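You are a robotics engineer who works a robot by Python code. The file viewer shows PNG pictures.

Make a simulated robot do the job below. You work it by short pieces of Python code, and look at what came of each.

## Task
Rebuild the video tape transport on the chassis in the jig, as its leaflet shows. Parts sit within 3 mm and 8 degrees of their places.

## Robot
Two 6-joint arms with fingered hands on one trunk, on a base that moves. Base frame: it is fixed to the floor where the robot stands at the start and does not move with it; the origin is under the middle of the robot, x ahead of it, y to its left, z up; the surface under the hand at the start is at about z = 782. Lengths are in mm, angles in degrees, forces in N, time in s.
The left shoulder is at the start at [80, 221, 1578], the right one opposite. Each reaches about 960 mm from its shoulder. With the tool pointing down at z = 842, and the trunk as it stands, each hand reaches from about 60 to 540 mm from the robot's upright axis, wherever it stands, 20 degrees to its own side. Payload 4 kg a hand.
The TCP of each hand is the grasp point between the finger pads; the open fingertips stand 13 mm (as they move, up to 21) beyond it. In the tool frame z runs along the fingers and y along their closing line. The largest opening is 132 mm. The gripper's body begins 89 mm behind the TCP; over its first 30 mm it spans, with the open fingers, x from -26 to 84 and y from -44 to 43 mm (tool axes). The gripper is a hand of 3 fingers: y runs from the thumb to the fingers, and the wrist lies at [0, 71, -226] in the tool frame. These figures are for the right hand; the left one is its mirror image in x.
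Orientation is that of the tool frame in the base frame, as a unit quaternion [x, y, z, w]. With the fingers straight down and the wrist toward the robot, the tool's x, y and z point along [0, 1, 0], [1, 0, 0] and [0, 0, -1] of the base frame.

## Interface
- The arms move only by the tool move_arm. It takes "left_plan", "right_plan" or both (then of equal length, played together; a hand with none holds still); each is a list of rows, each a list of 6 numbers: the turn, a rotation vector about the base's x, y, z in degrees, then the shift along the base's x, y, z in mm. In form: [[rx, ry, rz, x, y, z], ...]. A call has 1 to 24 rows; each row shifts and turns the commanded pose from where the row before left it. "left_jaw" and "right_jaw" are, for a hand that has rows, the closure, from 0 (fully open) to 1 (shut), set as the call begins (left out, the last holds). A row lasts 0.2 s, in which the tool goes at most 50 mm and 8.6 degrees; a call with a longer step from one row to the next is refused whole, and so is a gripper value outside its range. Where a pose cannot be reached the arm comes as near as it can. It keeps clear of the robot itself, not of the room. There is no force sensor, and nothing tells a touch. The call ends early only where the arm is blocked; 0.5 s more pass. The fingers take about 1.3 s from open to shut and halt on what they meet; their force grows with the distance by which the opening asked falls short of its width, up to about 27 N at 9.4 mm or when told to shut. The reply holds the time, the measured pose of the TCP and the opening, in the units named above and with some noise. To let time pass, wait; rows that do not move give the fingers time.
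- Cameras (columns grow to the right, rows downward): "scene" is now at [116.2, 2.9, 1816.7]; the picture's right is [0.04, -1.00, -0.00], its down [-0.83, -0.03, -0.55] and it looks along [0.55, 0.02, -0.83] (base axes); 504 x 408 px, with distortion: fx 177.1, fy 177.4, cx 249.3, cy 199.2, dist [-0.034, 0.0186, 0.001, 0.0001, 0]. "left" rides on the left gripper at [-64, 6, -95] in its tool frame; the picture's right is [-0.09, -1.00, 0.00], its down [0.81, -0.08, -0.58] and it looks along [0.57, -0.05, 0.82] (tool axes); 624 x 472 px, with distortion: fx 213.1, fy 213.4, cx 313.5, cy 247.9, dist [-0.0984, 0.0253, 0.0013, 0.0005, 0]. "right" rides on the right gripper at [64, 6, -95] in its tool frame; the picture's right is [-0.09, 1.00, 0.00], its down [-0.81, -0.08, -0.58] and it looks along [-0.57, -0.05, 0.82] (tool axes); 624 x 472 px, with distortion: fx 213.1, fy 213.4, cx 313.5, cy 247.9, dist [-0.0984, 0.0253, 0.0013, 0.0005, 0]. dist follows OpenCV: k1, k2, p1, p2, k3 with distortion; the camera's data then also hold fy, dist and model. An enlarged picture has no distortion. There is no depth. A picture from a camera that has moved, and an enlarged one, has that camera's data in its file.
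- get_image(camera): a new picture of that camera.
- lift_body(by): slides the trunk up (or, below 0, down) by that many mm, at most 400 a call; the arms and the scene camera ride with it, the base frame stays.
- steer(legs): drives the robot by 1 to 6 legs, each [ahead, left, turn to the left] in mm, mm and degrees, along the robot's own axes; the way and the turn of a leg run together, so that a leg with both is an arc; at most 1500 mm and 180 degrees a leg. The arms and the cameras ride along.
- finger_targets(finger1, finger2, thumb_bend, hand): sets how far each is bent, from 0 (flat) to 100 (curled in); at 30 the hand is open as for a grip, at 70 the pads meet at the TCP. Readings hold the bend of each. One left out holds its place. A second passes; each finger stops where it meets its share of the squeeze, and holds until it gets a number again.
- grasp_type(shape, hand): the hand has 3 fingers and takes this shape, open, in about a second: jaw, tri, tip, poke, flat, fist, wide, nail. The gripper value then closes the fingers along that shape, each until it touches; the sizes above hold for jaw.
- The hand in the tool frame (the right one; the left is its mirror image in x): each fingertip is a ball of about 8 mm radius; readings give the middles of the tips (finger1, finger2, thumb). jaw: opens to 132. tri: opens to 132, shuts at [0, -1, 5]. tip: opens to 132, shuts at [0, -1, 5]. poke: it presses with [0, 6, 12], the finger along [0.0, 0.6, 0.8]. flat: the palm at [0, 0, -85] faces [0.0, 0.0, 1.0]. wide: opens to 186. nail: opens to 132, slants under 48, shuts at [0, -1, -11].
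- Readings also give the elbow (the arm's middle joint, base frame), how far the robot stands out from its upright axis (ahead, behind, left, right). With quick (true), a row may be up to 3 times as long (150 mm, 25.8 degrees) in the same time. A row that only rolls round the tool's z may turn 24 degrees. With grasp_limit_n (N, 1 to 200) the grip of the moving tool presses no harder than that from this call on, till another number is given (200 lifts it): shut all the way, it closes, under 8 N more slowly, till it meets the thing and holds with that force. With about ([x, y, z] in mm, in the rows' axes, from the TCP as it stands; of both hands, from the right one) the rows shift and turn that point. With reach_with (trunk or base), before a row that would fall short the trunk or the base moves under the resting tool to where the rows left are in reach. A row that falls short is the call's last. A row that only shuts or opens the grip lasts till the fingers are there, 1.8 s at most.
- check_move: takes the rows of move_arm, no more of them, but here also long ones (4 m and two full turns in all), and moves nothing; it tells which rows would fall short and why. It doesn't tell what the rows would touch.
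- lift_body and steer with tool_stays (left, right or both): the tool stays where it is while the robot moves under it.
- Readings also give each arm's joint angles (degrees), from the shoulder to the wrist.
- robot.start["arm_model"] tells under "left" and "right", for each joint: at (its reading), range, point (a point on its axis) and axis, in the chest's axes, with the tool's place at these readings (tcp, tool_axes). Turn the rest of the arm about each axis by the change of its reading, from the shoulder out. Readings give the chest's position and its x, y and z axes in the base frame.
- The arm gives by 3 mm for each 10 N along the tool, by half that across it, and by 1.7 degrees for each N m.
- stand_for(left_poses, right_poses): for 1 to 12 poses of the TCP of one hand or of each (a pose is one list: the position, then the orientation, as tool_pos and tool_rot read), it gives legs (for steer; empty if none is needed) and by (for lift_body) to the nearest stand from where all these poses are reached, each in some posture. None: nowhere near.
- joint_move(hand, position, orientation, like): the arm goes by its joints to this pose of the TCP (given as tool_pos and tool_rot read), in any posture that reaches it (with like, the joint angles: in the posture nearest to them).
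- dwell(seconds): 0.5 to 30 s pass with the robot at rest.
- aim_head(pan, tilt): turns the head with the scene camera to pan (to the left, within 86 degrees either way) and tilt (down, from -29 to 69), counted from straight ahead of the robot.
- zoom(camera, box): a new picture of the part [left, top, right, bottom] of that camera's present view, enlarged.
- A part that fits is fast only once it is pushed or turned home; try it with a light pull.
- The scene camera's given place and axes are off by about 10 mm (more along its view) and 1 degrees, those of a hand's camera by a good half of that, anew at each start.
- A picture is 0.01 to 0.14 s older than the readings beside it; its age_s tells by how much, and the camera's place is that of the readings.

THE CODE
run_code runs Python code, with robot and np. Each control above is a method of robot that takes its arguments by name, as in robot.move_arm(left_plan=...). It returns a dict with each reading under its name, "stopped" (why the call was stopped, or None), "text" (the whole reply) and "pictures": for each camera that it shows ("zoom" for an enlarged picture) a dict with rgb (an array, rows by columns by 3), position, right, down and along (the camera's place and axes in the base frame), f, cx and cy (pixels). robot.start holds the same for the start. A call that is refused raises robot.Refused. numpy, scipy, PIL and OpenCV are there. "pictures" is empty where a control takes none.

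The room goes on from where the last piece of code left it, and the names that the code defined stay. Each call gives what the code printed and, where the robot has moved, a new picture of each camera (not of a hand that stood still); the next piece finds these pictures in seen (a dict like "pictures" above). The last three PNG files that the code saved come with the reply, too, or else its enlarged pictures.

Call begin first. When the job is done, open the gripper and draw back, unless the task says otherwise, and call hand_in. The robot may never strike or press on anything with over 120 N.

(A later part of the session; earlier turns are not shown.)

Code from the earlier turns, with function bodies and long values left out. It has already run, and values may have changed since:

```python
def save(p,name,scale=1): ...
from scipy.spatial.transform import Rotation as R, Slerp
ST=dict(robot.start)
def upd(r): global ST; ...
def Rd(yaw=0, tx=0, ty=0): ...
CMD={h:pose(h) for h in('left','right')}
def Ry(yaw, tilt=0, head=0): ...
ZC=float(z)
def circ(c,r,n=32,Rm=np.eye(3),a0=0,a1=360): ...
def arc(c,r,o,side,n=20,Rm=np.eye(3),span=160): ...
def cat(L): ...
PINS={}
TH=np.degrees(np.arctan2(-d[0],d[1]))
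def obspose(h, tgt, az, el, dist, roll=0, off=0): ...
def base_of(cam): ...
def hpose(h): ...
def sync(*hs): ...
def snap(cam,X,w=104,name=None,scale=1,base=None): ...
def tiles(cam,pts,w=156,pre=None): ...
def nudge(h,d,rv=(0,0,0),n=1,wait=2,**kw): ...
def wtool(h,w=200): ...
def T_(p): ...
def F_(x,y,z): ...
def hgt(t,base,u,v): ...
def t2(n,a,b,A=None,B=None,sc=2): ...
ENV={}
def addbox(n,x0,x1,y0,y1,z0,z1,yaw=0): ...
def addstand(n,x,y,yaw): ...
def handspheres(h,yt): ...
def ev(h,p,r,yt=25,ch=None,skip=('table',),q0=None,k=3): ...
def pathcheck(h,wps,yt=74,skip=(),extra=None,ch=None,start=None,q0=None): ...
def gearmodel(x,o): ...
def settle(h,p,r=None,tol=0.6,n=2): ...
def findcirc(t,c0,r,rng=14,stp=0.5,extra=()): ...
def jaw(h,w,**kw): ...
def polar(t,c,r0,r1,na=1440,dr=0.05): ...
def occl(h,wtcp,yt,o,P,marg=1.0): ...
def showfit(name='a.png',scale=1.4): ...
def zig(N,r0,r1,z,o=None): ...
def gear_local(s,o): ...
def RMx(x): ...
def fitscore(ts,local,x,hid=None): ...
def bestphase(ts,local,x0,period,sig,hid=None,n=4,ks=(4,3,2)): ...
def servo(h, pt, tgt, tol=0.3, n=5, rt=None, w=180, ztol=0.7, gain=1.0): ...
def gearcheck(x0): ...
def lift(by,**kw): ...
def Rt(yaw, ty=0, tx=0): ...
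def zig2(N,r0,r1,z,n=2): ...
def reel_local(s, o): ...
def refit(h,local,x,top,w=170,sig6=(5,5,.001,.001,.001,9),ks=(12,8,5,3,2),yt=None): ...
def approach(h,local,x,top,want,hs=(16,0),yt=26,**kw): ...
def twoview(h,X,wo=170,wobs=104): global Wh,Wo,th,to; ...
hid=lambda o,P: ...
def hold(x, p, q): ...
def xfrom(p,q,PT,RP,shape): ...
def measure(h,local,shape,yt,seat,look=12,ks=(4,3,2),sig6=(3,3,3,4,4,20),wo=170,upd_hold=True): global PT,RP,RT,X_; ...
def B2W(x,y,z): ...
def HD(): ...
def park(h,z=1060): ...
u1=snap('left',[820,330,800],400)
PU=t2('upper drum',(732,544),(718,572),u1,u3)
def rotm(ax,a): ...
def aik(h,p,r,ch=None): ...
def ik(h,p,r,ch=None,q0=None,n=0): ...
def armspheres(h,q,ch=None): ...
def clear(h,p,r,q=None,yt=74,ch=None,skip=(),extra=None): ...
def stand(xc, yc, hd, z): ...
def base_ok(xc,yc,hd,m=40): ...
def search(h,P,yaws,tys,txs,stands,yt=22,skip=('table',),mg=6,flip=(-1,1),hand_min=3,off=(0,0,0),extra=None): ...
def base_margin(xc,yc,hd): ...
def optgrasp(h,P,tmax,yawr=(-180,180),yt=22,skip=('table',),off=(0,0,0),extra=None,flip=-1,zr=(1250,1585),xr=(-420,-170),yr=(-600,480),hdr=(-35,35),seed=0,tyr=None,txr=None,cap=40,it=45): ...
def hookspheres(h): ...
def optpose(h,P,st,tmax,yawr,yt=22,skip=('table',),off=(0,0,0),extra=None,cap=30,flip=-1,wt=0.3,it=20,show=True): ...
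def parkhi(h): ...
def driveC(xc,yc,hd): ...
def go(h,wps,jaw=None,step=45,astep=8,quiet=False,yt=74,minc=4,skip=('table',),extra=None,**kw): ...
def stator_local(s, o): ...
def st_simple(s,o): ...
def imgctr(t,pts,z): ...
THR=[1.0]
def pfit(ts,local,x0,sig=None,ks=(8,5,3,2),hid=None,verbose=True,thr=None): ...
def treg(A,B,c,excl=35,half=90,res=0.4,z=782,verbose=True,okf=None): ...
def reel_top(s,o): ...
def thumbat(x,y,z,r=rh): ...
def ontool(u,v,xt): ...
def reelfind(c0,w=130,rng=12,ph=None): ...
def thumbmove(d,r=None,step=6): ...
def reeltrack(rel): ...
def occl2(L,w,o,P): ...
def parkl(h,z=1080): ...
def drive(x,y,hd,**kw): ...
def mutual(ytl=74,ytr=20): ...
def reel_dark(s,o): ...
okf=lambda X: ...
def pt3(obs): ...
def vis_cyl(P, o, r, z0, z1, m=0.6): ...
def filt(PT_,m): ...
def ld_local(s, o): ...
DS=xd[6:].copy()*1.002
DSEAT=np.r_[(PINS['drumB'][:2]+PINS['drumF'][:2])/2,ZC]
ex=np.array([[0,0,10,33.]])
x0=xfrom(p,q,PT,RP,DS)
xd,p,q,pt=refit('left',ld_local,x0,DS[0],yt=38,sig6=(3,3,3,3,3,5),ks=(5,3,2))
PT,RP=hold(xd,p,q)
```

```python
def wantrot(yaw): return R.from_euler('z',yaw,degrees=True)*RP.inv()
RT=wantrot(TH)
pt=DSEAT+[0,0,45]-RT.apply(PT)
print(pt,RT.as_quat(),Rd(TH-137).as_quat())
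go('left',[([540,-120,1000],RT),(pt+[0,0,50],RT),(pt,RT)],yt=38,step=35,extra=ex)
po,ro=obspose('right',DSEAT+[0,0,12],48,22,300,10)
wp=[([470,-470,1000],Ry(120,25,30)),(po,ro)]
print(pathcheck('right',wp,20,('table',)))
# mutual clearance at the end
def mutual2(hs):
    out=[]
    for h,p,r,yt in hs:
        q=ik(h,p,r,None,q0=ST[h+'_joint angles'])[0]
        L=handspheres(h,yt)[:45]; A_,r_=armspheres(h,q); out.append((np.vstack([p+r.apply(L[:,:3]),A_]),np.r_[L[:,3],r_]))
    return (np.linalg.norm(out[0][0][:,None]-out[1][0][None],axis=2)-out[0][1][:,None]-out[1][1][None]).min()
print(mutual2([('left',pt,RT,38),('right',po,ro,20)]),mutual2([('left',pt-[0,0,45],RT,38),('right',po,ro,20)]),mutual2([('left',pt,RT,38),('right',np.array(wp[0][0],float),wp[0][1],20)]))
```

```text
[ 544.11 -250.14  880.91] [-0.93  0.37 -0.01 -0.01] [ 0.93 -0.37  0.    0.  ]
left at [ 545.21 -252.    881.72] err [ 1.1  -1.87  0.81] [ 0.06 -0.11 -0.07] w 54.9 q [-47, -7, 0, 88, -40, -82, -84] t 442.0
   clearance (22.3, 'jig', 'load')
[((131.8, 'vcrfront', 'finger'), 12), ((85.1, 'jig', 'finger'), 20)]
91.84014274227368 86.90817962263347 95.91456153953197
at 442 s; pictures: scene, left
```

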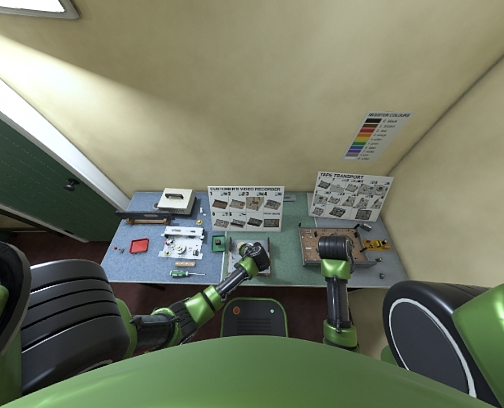

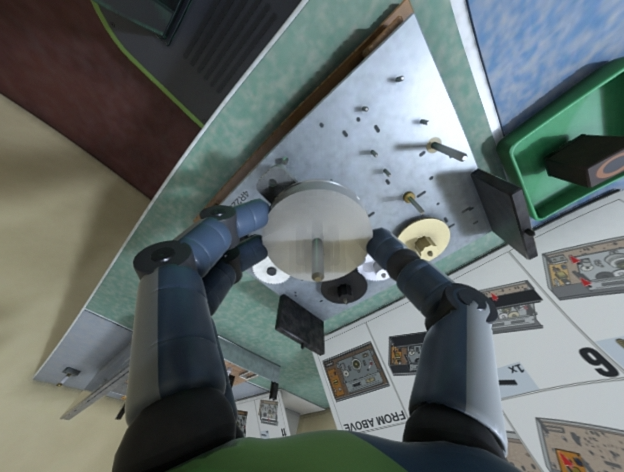

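```python
go('right',wp,yt=20)
print(mutual(38,20))
x=measure('left',ld_local,DS,38,DSEAT,look=20,ks=(6,4,3,2)); showfit('a.png',1.3)
```

```text
right at [ 422.94 -378.92  896.25] err [ 0.07 -3.45 -2.13] [ 0.18  0.27 -0.05] w 22.3 q [-78, -40, 0, 106, -48, -71, -24] t 444.9
   clearance (85.1, 'jig', 'finger')
91.84014274227368
marks 11 16
part-seat [-0.36 -1.92 45.52] tilt [-0.67 -1.61] yaw 3.8 slip [ 0.44 -0.29 -0.31] n [96, 75] score 128 w 54.3
at 445 s; pictures: scene, right, a.png
```

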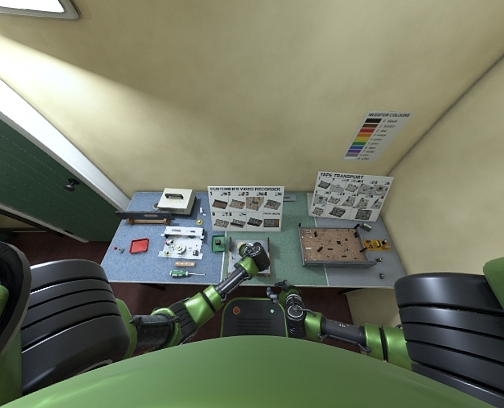

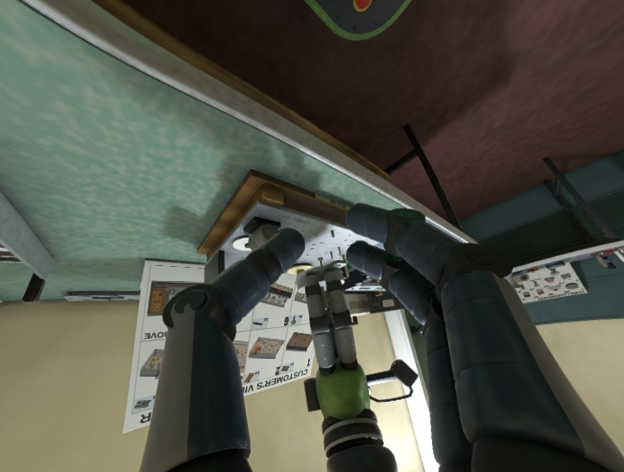

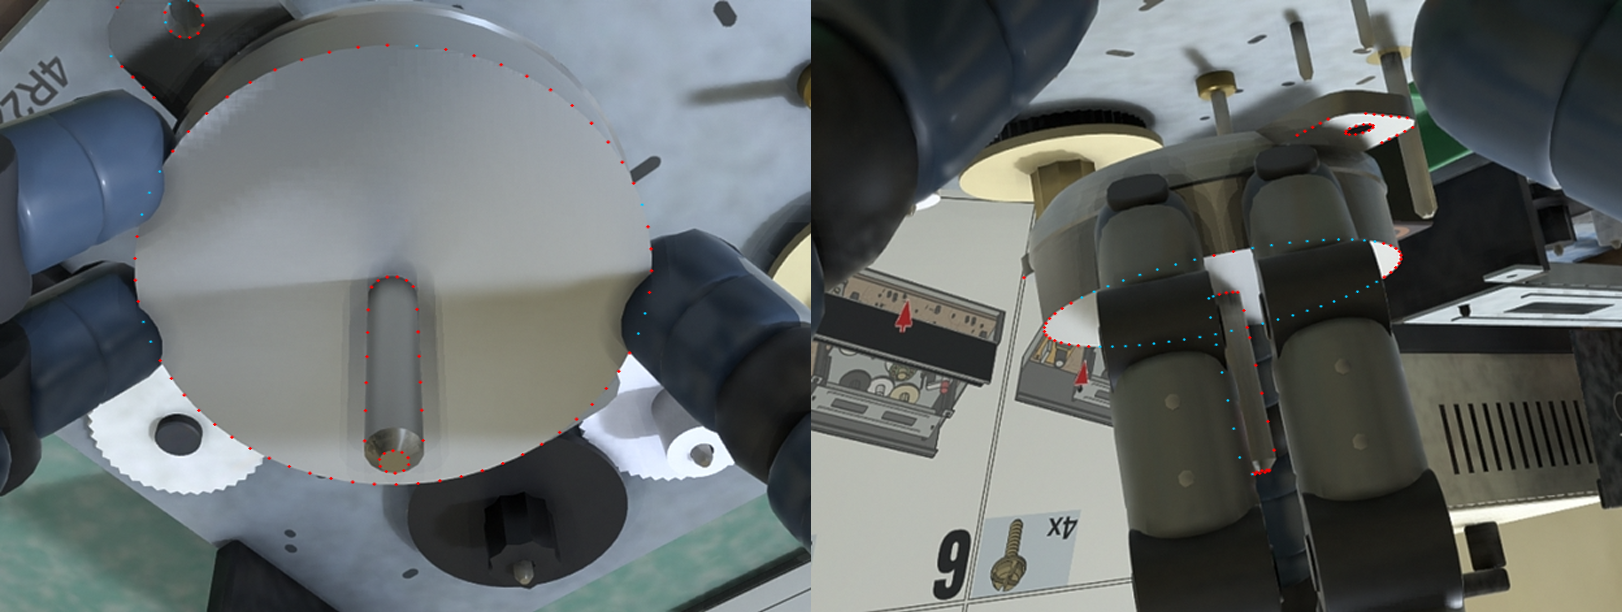

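```python
THD=np.degrees(np.arctan2(*(np.array(PINS['drumB'][:2])-PINS['drumF'][:2])[::-1])); print(THD)
RT=wantrot(THD)
W_=servo('left',PT,DSEAT+[0,0,24],rt=RT,tol=0.6,ztol=1,gain=0.7,n=2)
x=measure('left',ld_local,DS,38,DSEAT,look=14,ks=(4,3,2)); RT=wantrot(THD)
W_=servo('left',PT,DSEAT+[0,0,14],rt=RT,tol=0.45,ztol=1,gain=0.6,n=3)
x=measure('left',ld_local,DS,38,DSEAT,look=14,ks=(4,3,2)); RT=wantrot(THD); showfit('a.png',1.3)
```

```text
3.956343062945519
 servo err [  0.36   1.92 -21.52] rot [0.67 1.61 0.12] marks 11
 servo err [-0.64  0.14  1.33] rot [0.06 0.05 0.1 ] marks 15
 servo err [ 1.21 -1.32  0.45] rot [0.03 0.01 0.11] marks 15
marks 15 8
part-seat [-1.1   1.21 23.49] tilt [-0.33 -0.33] yaw 3.9 slip [ 0.1  -0.11 -0.06] n [103, 70] score 117 w 54.3
 servo err [ 1.1  -1.21 -9.49] rot [0.33 0.33 0.1 ] marks 15
 servo err [-0.05  0.84 -0.6 ] rot [-0.16 -0.29  0.07] marks 16
 servo err [-0.02  0.81  0.1 ] rot [0.24 0.2  0.08] marks 16
 servo err [ 0.33  0.4  -0.06] rot [-0.2   0.09 -0.27] marks 16
marks 16 8
part-seat [-0.33 -0.41 14.05] tilt [ 0.17 -0.07] yaw 4.3 slip [-0.   -0.01 -0.01] n [102, 69] score 123 w 54.3
at 450 s; pictures: scene, left, a.png
```

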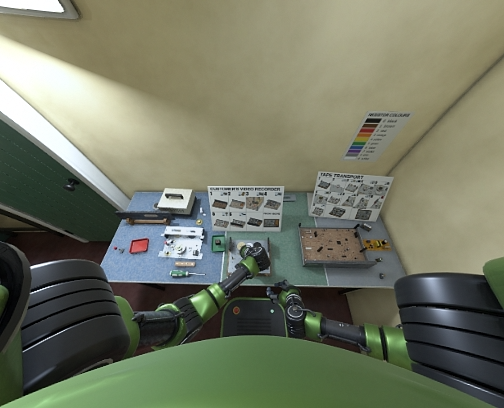

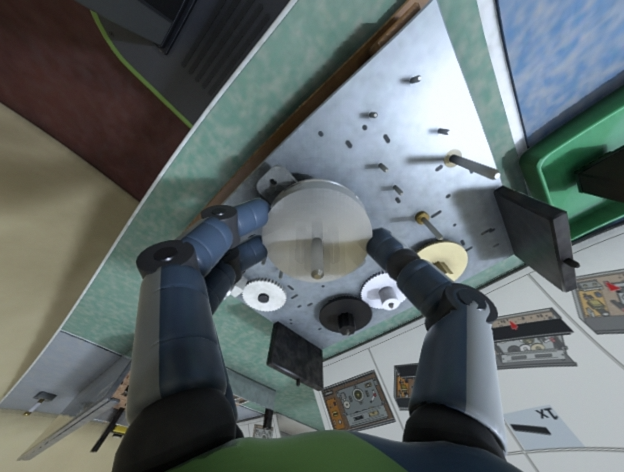

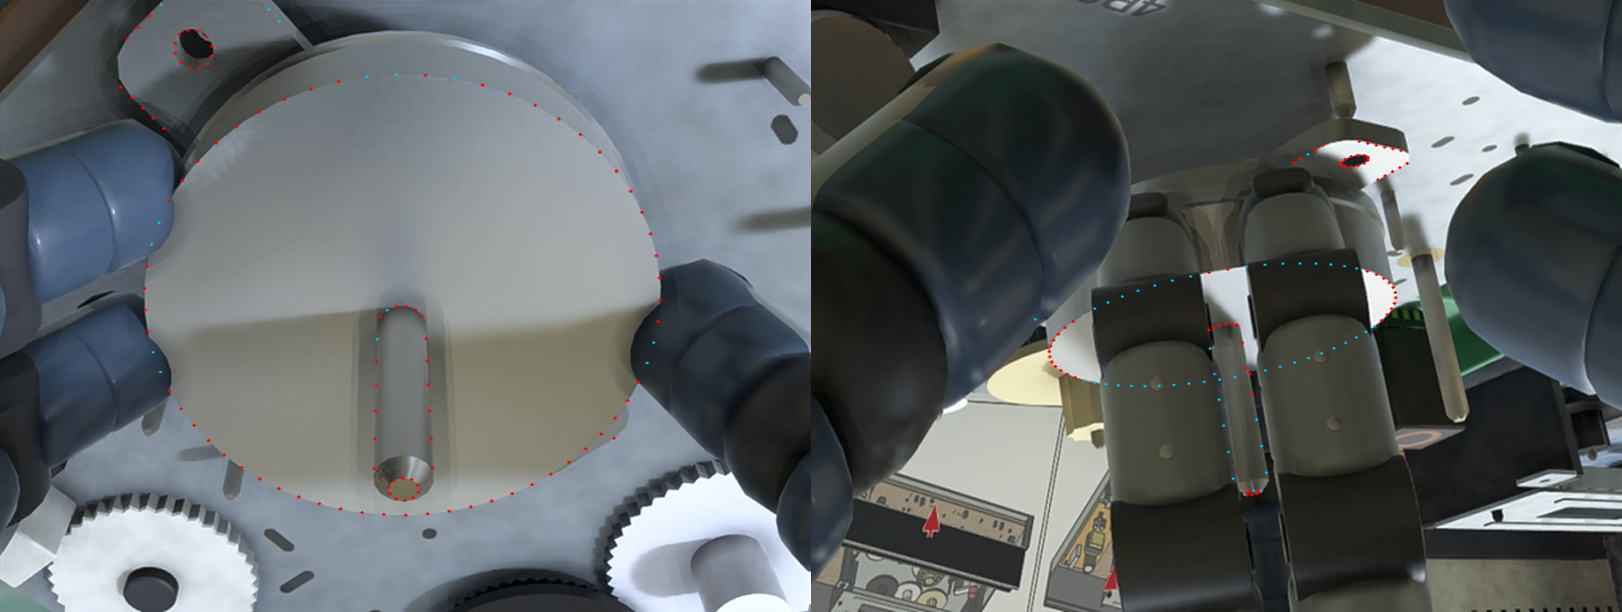

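```python
def stepdown(h,local,shape,yt,seat,dz,look=14,g=0.6,yaw=None,ks=(4,3,2)):
    global RT
    x=X_; d=np.r_[(seat[:2]-x[:2])*g,-dz]
    rv=np.zeros(3)
    if yaw is not None:
        e=(yaw-x[5]+180)%360-180
        if abs(e)>0.3: rv[2]=e*g
    nudge(h,d,rv,n=max(1,int(np.ceil(dz/3))))
    return measure(h,local,shape,yt,seat,look=look,ks=ks)
x=stepdown('left',ld_local,DS,38,DSEAT,3,yaw=THD)
x=stepdown('left',ld_local,DS,38,DSEAT,4,yaw=THD); showfit('a.png',1.3)
```

```text
marks 16 9
part-seat [ 0.3  -0.06 11.07] tilt [ 0.16 -0.07] yaw 4.3 slip [-0.03  0.01  0.04] n [101, 69] score 114 w 54.3
marks 16 9
part-seat [-0.07 -0.39  7.34] tilt [ 0.35 -0.02] yaw 3.9 slip [0.02 0.08 0.03] n [101, 66] score 125 w 54.3
at 451 s; pictures: scene, left, a.png
```

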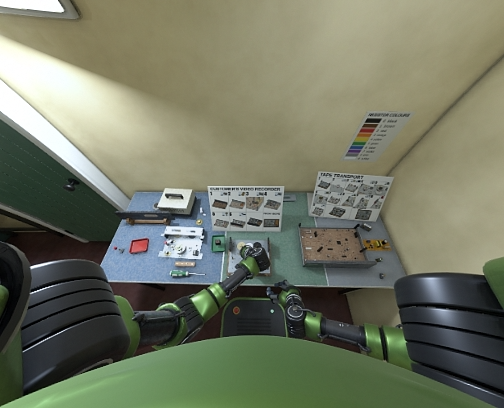

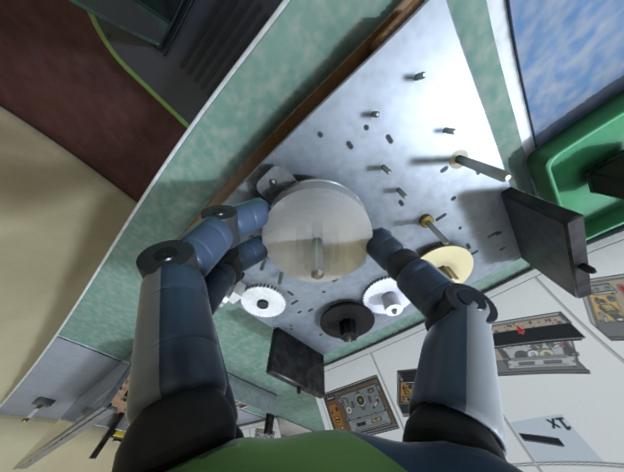

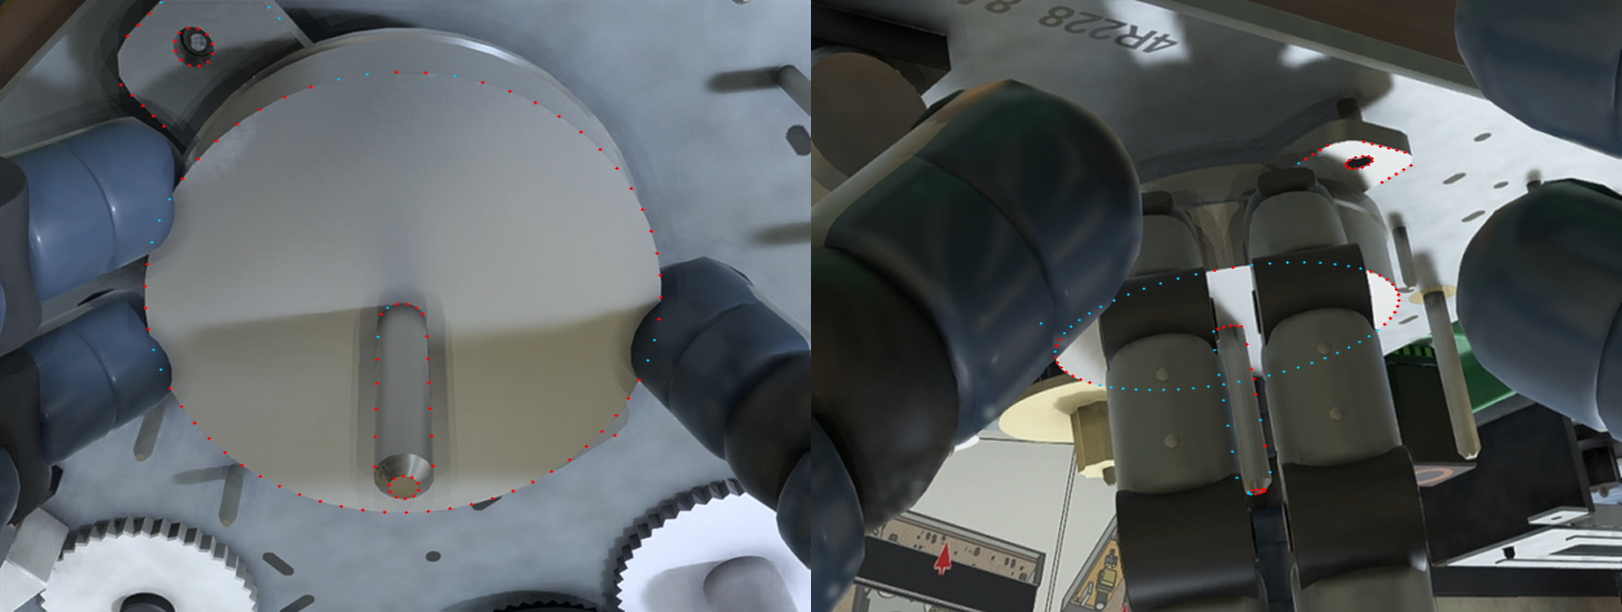

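```python
x=stepdown('left',ld_local,DS,38,DSEAT,4,yaw=THD)
x=stepdown('left',ld_local,DS,38,DSEAT,x[2]-DSEAT[2]+0.3,yaw=THD)
x=stepdown('left',ld_local,DS,38,DSEAT,2.5,g=0); showfit('a.png',1.3)
```

```text
marks 17 9
part-seat [0.32 0.09 2.39] tilt [ 0.17 -0.04] yaw 3.7 slip [ 0.01 -0.08 -0.07] n [96, 63] score 118 w 54.3
marks 17 9
part-seat [ 0.44 -0.17 -0.07] tilt [-0.02  0.04] yaw 3.8 slip [ 0.45  0.4  -0.02] n [99, 59] score 113 w 54.2
marks 17 9
part-seat [ 0.45 -0.16 -0.12] tilt [0.01 0.02] yaw 3.7 slip [-0.01  0.03  0.48] n [103, 58] score 114 w 54.2
at 454 s; pictures: scene, left, a.png
```

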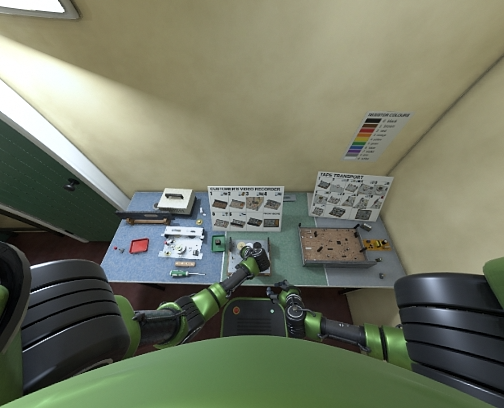

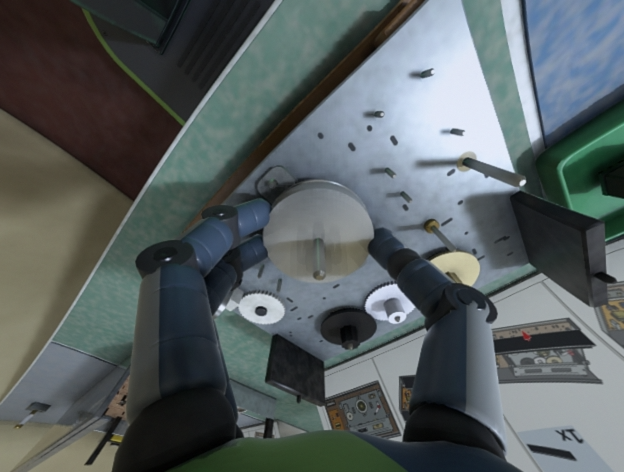

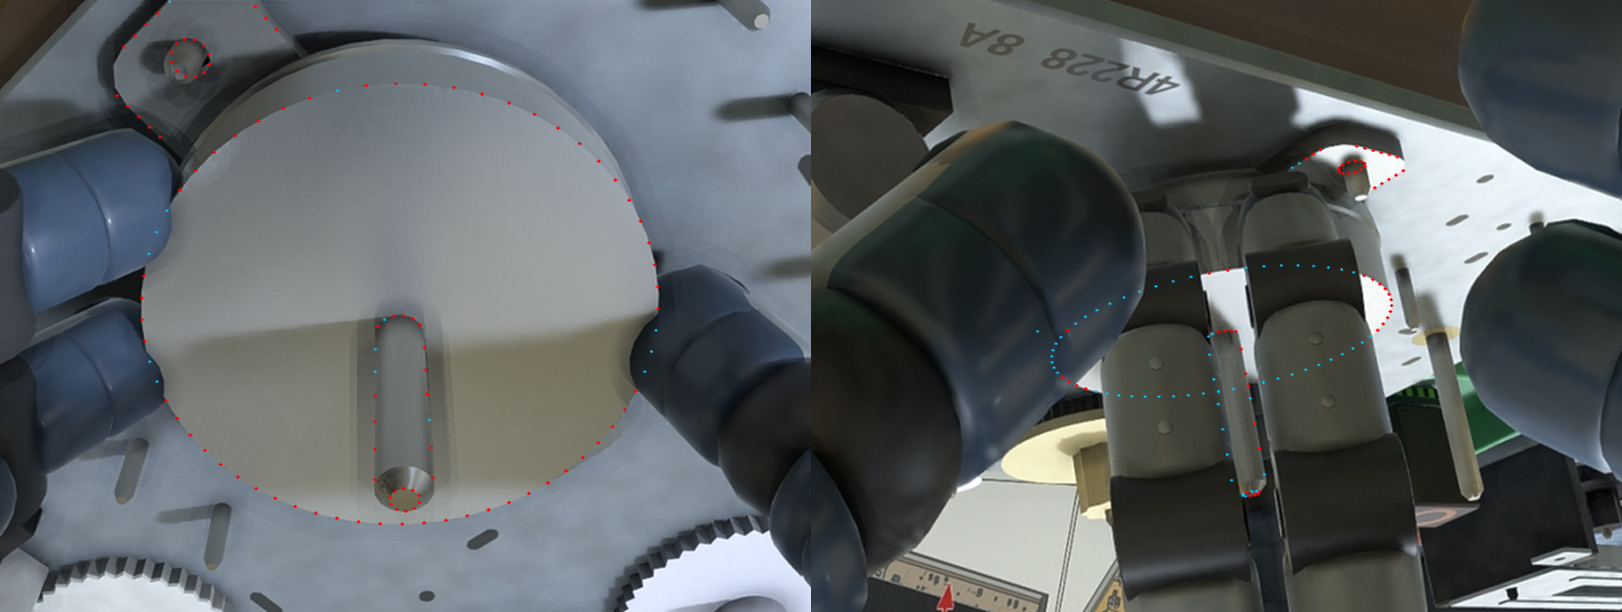

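```python
nudge('left',np.array([0,0,2.0]))
sync('left'); p,q=CMD['left']; print(clear('left',p,q,None,44,None,('table','jig'))[:4])
jaw('left',63); jaw('left',69)
nudge('left',np.array([0,0,20.]),n=3); nudge('left',np.array([0,0,35.]),n=2)
p,q=twoview('left',DSEAT+[0,0,15],170,130)
x=pfit([th,to],ld_local,X_,[3,3,3,4,4,20]+[.001]*8,(4,3,2),lambda o,P:occl('left',Wh['wtcp'],43,o,P,0),False); print(x[:3]-DSEAT,x[3:6]); XLD=x.copy(); showfit('a.png',1.3)
addbox('ldrum',-94.85-32,-94.85+32,-32,32,ZC,ZC+20.2); addbox('ears',-94.85-45,-94.85+45,-10,10,ZC,ZC+4); addbox('shaft',-98,-91.7,-3,3,ZC,ZC+50)
```

```text
[(10.1, 'capstan', 'finger'), (12.2, 'pindrumF', 'finger'), (15.6, 'pingLB', 'finger'), (16.2, 'pingRF', 'finger')]
ask 63 w 62.1 [[-11.8, 38.9, 4.6], [12.0, 38.1, 5.2], [0.4, -40.5, 4.3]]
ask 69 w 67.7 [[-12.1, 42.0, 5.8], [12.2, 42.6, 5.1], [0.1, -42.4, 3.6]]
marks 18 10
[ 0.36 -0.18 -0.08] [ 0.02 -0.06  3.62]
at 458 s; pictures: scene, left, a.png
```

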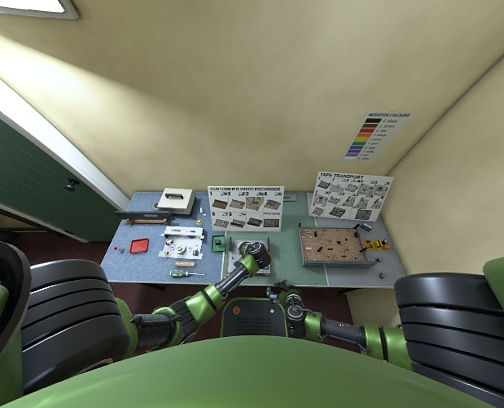

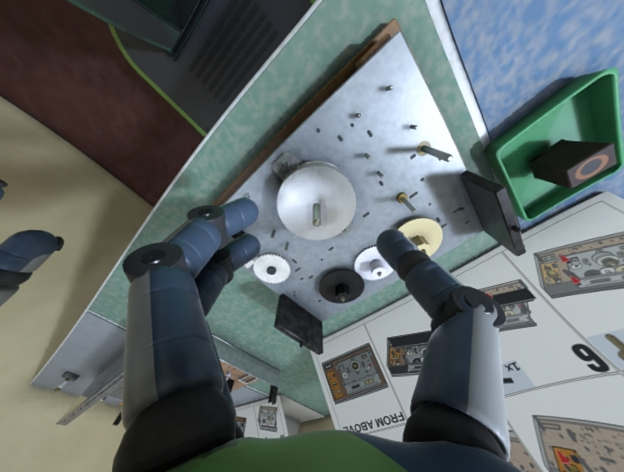

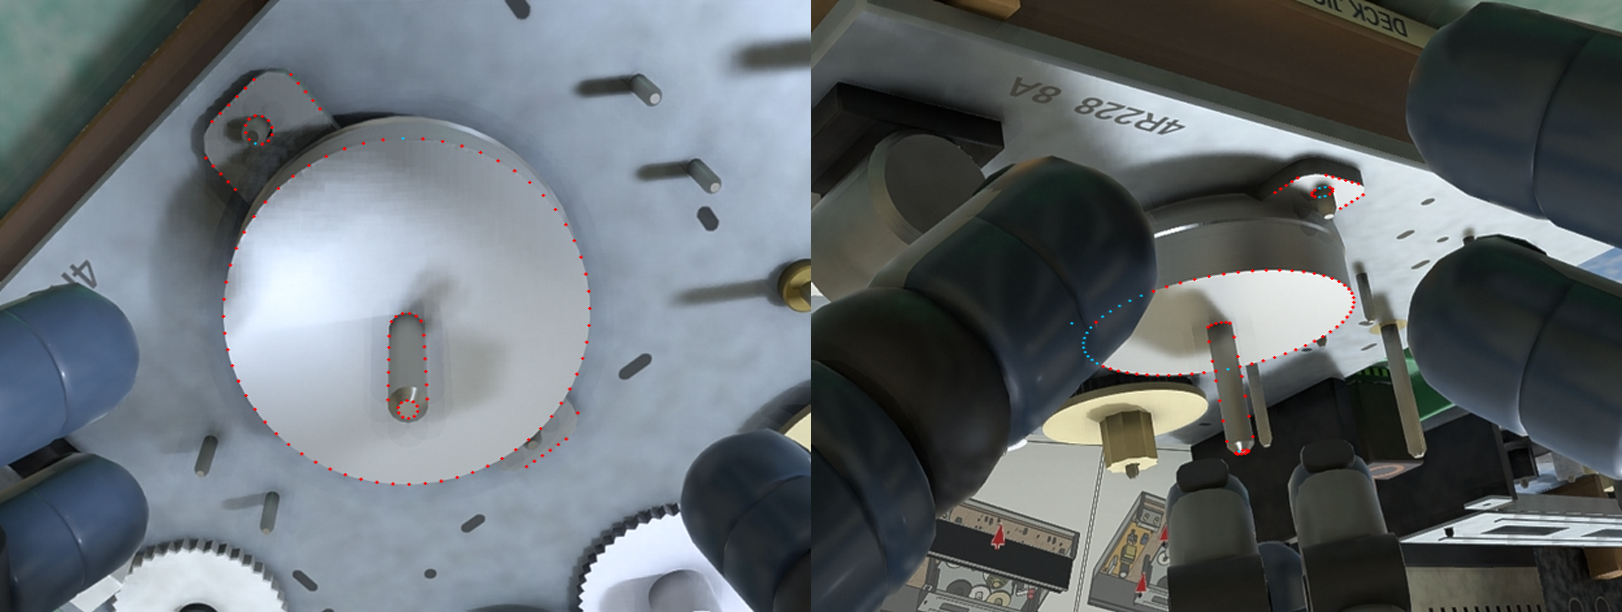

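```python
sync()
go('right',[wp[0],parkl('right')],yt=20)
go('left',[(CMD['left'][0]+[0,0,80],None),([520,-100,1040],None),parkl('left')],yt=43)
print(T_(PU) if len(PU)==3 else PU)
```

```text
right at [ 552.13 -579.98 1083.22] err [-1.33  1.21  3.22] [-0.2  -0.12  0.23] w 22.3 q [4, -28, 0, 137, -36, -82, -114] t 460.7
   clearance (93.5, 'jig', 'finger')
left at [ 509.48   16.1  1080.54] err [-0.13 -1.09  0.54] [ 0.06 -0.   -0.27] w 67.9 q [4, -28, 0, 136, -36, -82, -114] t 464.1
   clearance (45.1, 'shaft', 'finger')
[280.06 645.85 805.56]
at 464 s; pictures: scene, right, left
```

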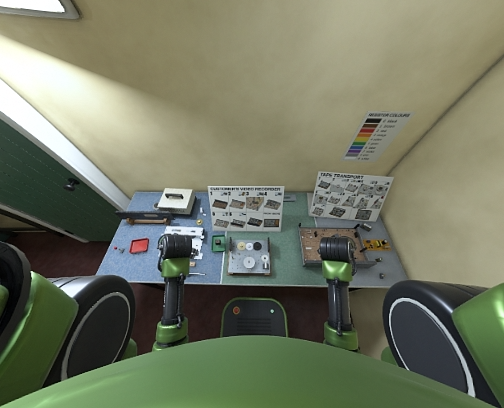

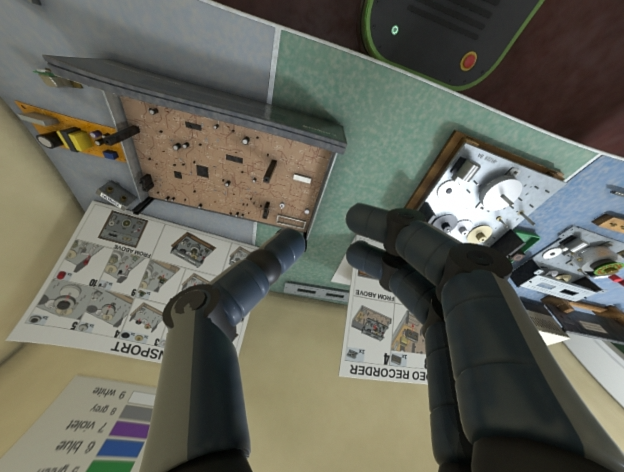

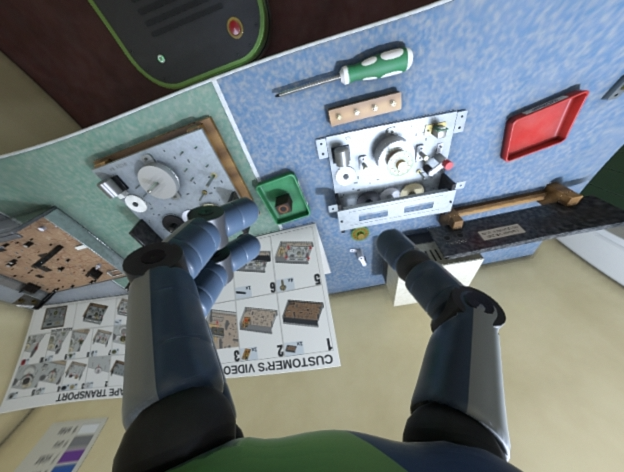

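```python
import time
t0=time.time()
for h,yawr in (('left',(-200,-40)),('left',(-40,160)),('right',(40,200))):
    for yt,z in ((32,804),(48,797)):
        v=optgrasp(h,[PU[0],PU[1],z],12,yawr,yt=yt,skip=('table','udrum'),yr=(200,560),xr=(-460,-170),it=30); print(yt,time.time()-t0)
```

```text
left yaw,ty,tx [-176.5    4.6   -0.6] stand [-325.  264.   -0. 1481.] q [22, 20, 0, 57, 25, -44, 147] [(40.0, 'box', 'palm'), (41.6, 'panel', 'finger'), (58.7, 'wall', 'finger'), (72.3, 'handle', 'palm')]
32 5.140431642532349
left yaw,ty,tx [-176.5    6.4   -9.9] stand [-287.  224.   -0. 1479.] q [27, 24, 0, 51, 23, -52, 145] [(38.7, 'panel', 'finger'), (39.9, 'box', 'palm'), (46.5, 'wall', 'finger'), (76.1, 'handle', 'palm')]
48 9.944381475448608
left yaw,ty,tx [160.   10.    5.3] stand [-305.  271.   -0. 1502.] q [27, 24, 0, 45, 50, -55, 108] [(40.0, 'box', 'finger'), (40.1, 'panel', 'finger'), (64.8, 'wall', 'finger'), (73.7, 'rackL', 'finger')]
32 14.38376522064209
left yaw,ty,tx [160.   11.8   1.6] stand [-396.  311.    3. 1331.] q [15, 34, 0, 57, 37, -68, 135] [(36.4, 'box', 'finger'), (36.8, 'panel', 'finger'), (56.4, 'wall', 'finger'), (68.7, 'rackL', 'finger')]
48 18.74808931350708
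right yaw,ty,tx [139.5  10.7   5.1] stand [-342.  418.   29. 1259.] q [-20, 43, 0, 54, -46, -106, -100] [(21.9, 'box', 'camera'), (33.8, 'panel', 'camera'), (63.1, 'handle', 'camera'), (69.2, 'wall', 'palm')]
32 21.821656465530396
right yaw,ty,tx [139.1  10.5   5. ] stand [-194.  449.   -4. 1300.] q [-58, 47, 0, 40, -44, -101, -88] [(18.8, 'box', 'camera'), (33.1, 'panel', 'camera'), (63.2, 'handle', 'camera'), (66.7, 'rackL', 'finger')]
48 25.568528413772583
at 464 s; pictures: none, as the robot has not moved
```

```python
print(base_margin(-320,275,0))
driveC(-320,275,0)
lift(1480-ST['chest position'][2])
PUt=np.array([PU[0],PU[1],805.6])
for yaw in(-165,-176,-185):
  for dz in (0,60,130):
    print(yaw,dz,ev('left',PUt+[0,0,dz],Rt(yaw,3,0),32,skip=('table','udrum')))
```

```text
185.0
base [304.5, 7.5, 4.3] t 466.5 L [ 616.34  328.99 1082.5 ] R [ 658.15 -266.27 1082.62]
chest [303.2, 9.2, 1481.0] L [617.96 333.25 987.48] R [ 658.6  -264.63  987.6 ]
-165 0 ([18, 17, 0, 61, 11, -40, 168], [(35.3, 'box', 'palm'), (39.4, 'panel', 'finger'), (60.7, 'wall', 'finger')])
-165 60 ([18, 15, 0, 75, 9, -51, 171], [(37.0, 'box', 'finger'), (39.4, 'panel', 'finger'), (60.7, 'wall', 'finger')])
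-165 130 None
-176 0 ([19, 18, 0, 60, 22, -43, 150], [(37.7, 'box', 'palm'), (41.2, 'panel', 'finger'), (59.1, 'wall', 'finger')])
-176 60 ([19, 16, 0, 73, 18, -53, 155], [(41.2, 'panel', 'finger'), (45.6, 'box', 'finger'), (59.1, 'wall', 'finger')])
-176 130 ([19, 16, 0, 85, 16, -64, 159], [(56.1, 'box', 'finger'), (56.3, 'panel', 'finger'), (59.1, 'wall', 'finger')])
-185 0 ([20, 20, 0, 58, 29, -46, 137], [(34.9, 'box', 'palm'), (40.3, 'panel', 'finger'), (59.5, 'wall', 'finger')])
-185 60 ([20, 17, 0, 72, 25, -56, 144], [(40.3, 'panel', 'finger'), (48.8, 'box', 'finger'), (59.5, 'wall', 'finger')])
-185 130 ([20, 17, 0, 84, 22, -67, 149], [(55.7, 'panel', 'finger'), (59.5, 'wall', 'finger'), (60.5, 'box', 'finger')])
at 468 s; pictures: scene, right, left
```

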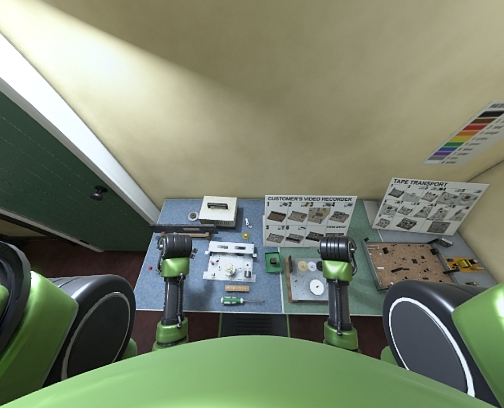

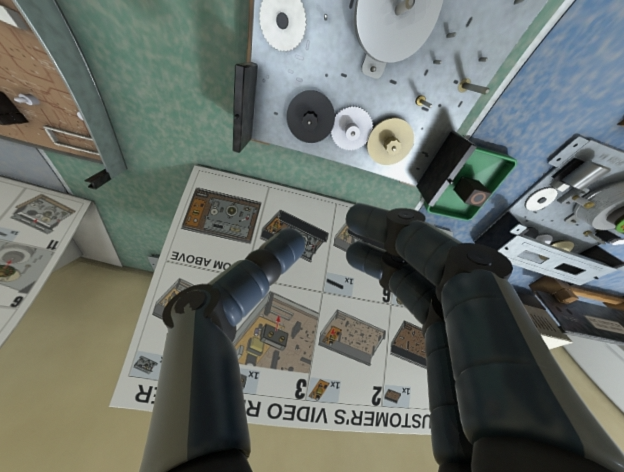

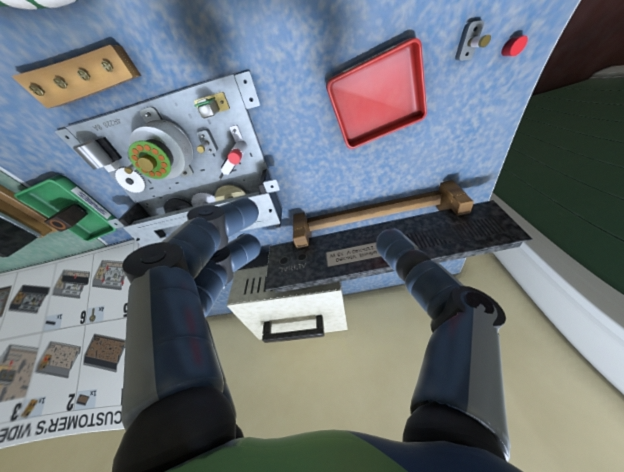

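```python
ref1=snap('left',F_(15,455,835),170); save(ref1,'a.png',1.5)
ru=Rt(-178,3,0)
wl=[([750,385,1010],Rt(-150,5,0)),(PUt+[0,0,180],ru),(PUt+[0,0,70],ru)]
print(pathcheck('left',wl,43,('table',)))
go('left',wl,yt=43)
u1=snap('left',PUt+[0,0,-8],170); save(u1,'b.png',1.5)
```

```text
[((79.5, 'panel', 'finger'), 1), ((55.0, 'wall', 'finger'), -1), ((36.2, 'panel', 'finger'), 13)]
Traceback (most recent call last):
  File "code148", line 5, in <module>
    go('left',wl,yt=43)
    ~~^^^^^^^^^^^^^^^^^
  File "code93", line 6, in go
    if min(c[1] for c in pc)<1 or min(c[0][0] for c in pc)<minc: raise RuntimeError('path refused %s'%pc)
                                                                 ^^^^^^^^^^^^^^^^^^^^^^^^^^^^^^^^^^^^^^^^
RuntimeError: path refused [((79.5, 'panel', 'finger'), 1), ((55.0, 'wall', 'finger'), -1), ((36.2, 'panel', 'finger'), 13)]
at 468 s; pictures: a.png
```

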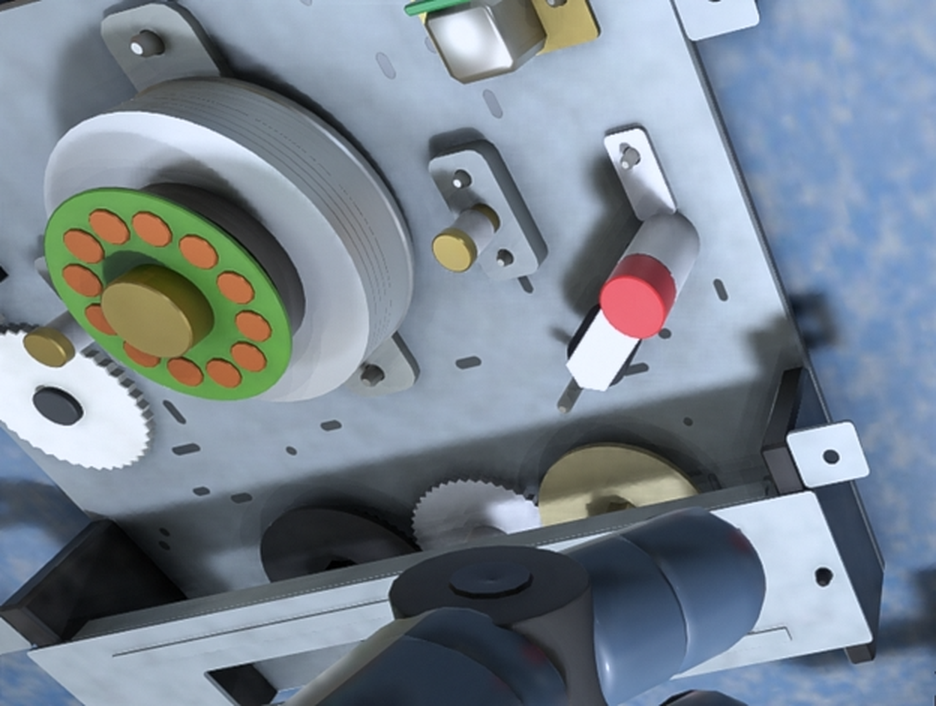

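```python
print([j['range'] for j in robot.start['arm_model']['left']['joints']] if 'joints' in robot.start['arm_model']['left'] else robot.start['arm_model']['left'])
for yaw in(-120,-130,-140,-150):
  for ty,tx in ((3,0),(8,0),(8,-6),(8,6)):
    print(yaw,ty,tx,ev('left',PUt+[0,0,-3],Rt(yaw,ty,tx),32,skip=('table','udrum'),k=2))
```

```text
{'at': [0.0, 36.63, 0.0, 56.74, 0.0, -104.56, -0.01], 'range': [[-107.0, 107.0], [-66.0, 124.0], [0.0, 0.0], [2.0, 147.0], [-164.0, 164.0], [-115.0, 115.0], [-172.0, 172.0]], 'point': [[73.6, 220.9, 104.0], [74.0, 220.9, 0.4], [141.4, 220.9, -89.6], [329.2, 220.9, -276.9], [440.8, 220.9, -307.9], [672.9, 220.9, -293.4], [659.6, 220.9, -362.1]], 'axis': [[-0.0038, 0.0, 1.0], [-0.0001, -1.0, 0.0], [0.0, 0.0, 0.0], [-0.0001, -1.0, 0.0], [-0.998, 0.0, -0.0625], [0.0, -1.0, 0.0], [0.1905, 0.0, 0.9817]], 'slides': [False, False, False, False, False, False, False], 'tcp': [720.5, 220.9, -525.0], 'tool_axes': [[0.0001, 1.0, 0.0], [0.8745, -0.0001, 0.4851], [0.4851, -0.0001, -0.8745]]}
-120 3 0 ([11, 19, 0, 58, -33, -50, -119], [(9.0, 'box', 'finger'), (12.8, 'panel', 'camera')])
-120 8 0 ([13, 17, 0, 61, -30, -46, -120], [(5.7, 'panel', 'camera'), (11.0, 'box', 'finger')])
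-120 8 -6 ([15, 20, 0, 58, -22, -49, -126], [(11.6, 'panel', 'camera'), (15.0, 'box', 'finger')])
-120 8 6 ([11, 14, 0, 63, -38, -44, -112], [(-0.0, 'panel', 'camera'), (7.5, 'box', 'finger')])
-130 3 0 ([13, 18, 0, 60, -27, -45, -132], [(13.1, 'box', 'finger'), (20.7, 'panel', 'camera')])
-130 8 0 ([15, 16, 0, 62, -21, -42, -135], [(14.5, 'panel', 'camera'), (15.6, 'box', 'finger')])
-130 8 -6 ([16, 20, 0, 58, -15, -45, -140], [(19.2, 'box', 'finger'), (21.8, 'panel', 'camera')])
-130 8 6 ([13, 13, 0, 65, -30, -38, -127], [(7.3, 'panel', 'camera'), (12.5, 'box', 'finger')])
-140 3 0 ([14, 17, 0, 61, -18, -41, -147], [(18.5, 'box', 'finger'), (30.2, 'panel', 'camera')])
-140 8 0 ([16, 16, 0, 62, -11, -39, -152], [(21.5, 'box', 'finger'), (25.2, 'panel', 'camera')])
-140 8 -6 ([17, 20, 0, 57, -6, -43, -155], [(23.9, 'box', 'finger'), (33.7, 'panel', 'camera')])
-140 8 6 ([15, 13, 0, 65, -17, -33, -146], [(16.8, 'panel', 'camera'), (18.8, 'box', 'finger')])
-150 3 0 ([16, 17, 0, 61, -7, -39, -165], [(25.1, 'box', 'finger'), (40.1, 'panel', 'finger')])
-150 8 0 ([18, 17, 0, 61, 2, -38, -170], [(28.4, 'box', 'finger'), (37.5, 'panel', 'camera')])
-150 8 -6 ([18, 21, 0, 56, 3, -43, -171], [(29.2, 'box', 'finger'), (42.4, 'panel', 'finger')])
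-150 8 6 ([17, 13, 0, 65, -1, -32, -168], [(26.2, 'box', 'finger'), (28.1, 'panel', 'camera')])
at 468 s; pictures: none, as the robot has not moved
```

```python
ru=Rt(-146,0,-1)
print(ev('left',PUt+[0,0,-3],ru,32,skip=('table','udrum')))
wl=[([750,385,1010],Rt(-130,5,0)),(PUt+[0,0,180],ru),(PUt+[0,0,70],ru)]
print(pathcheck('left',wl,43,('table',)))
go('left',wl,yt=43,step=35)
u1=snap('left',PUt+[0,0,-8],150); save(u1,'b.png',1.5)
```

```text
([14, 18, 0, 59, -15, -41, -156], [(20.8, 'box', 'finger'), (41.0, 'panel', 'camera'), (58.0, 'handle', 'palm')])
[((80.3, 'panel', 'finger'), 12), ((62.8, 'wall', 'finger'), 8), ((20.0, 'box', 'finger'), 8)]
left at [873.69 420.02 874.01] err [-1.08 -0.14 -1.59] [0.13 0.13 0.36] w 67.9 q [14, 15, 0, 77, -13, -55, -160] t 472.0
   clearance (20.0, 'box', 'finger')
at 472 s; pictures: scene, left, b.png
```

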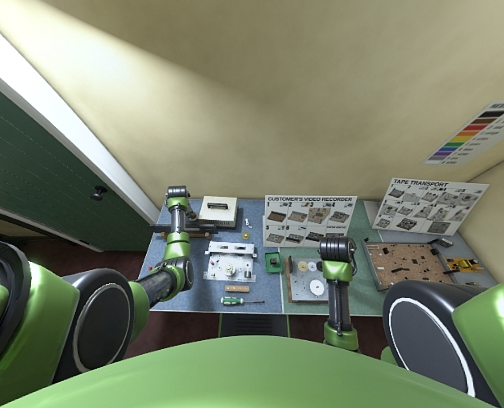

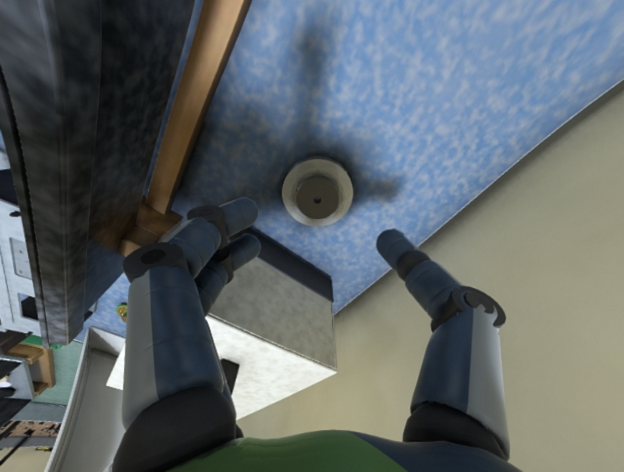

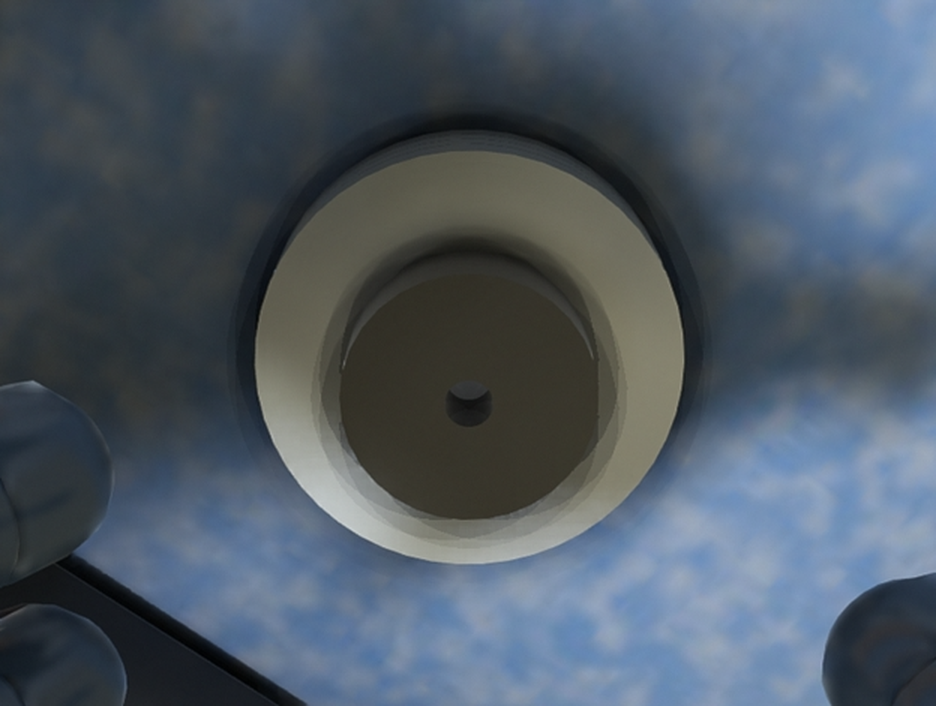

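```python
u1w=snap('left',PUt+[0,0,-20],300)
r2=Rt(-146,8,-1)
print(pathcheck('left',[(PUt+[-12,8,62],r2)],43,('table',)))
```

```text
[((23.7, 'panel', 'finger'), 6)]
at 472 s; pictures: 1732_zoom.png
```

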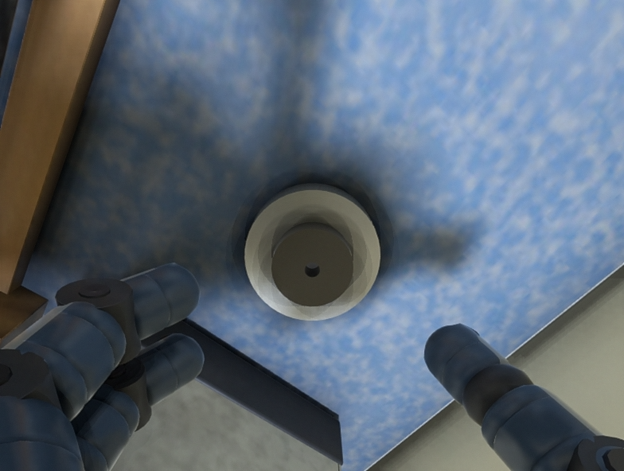

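```python
def ud_local(s,o):
    # s = hub top, hub R, body top, body R, hole r
    return cat([circ([0,0,s[0]],s[1],48),circ([0,0,s[2]],s[3],64),circ([0,0,s[0]],s[4],14),arc([0,0,0.3],s[3],o,'near',14,span=70)])
nudge('left',np.array([0,0,-35.]),n=3)
u2=snap('left',PUt+[0,0,-8],170); u2w=snap('left',PUt+[0,0,-20],320); save(u2,'b.png',1.4)
THR[0]=1.0
x0=np.r_[PU[0],PU[1],782.3,0,0,0,24,18,14,31.3,3.3]
xu1=pfit([u1],ud_local,x0,[8,8,.001,.001,.001,.001,5,3,5,.001,1],(14,9,5,3,2))
xu2=pfit([u2],ud_local,xu1,[8,8,.001,.001,.001,.001,5,3,5,.001,1],(14,9,5,3,2)); showfit('a.png',1.4)
```

```text
pose [876.18 418.77 782.3   -0.    -0.     0.    21.85  19.22  13.93  31.3    2.28] sd [0.12 0.12 0.   0.   0.   0.  ] n [112] med px 0.52 inl 0.75
pose [876.75 416.83 782.3    0.    -0.     0.    18.73  19.9   11.56  31.3    2.08] sd [0.06 0.07 0.   0.   0.   0.  ] n [127] med px 0.32 inl 0.80
at 473 s; pictures: scene, left, b.png, a.png
```

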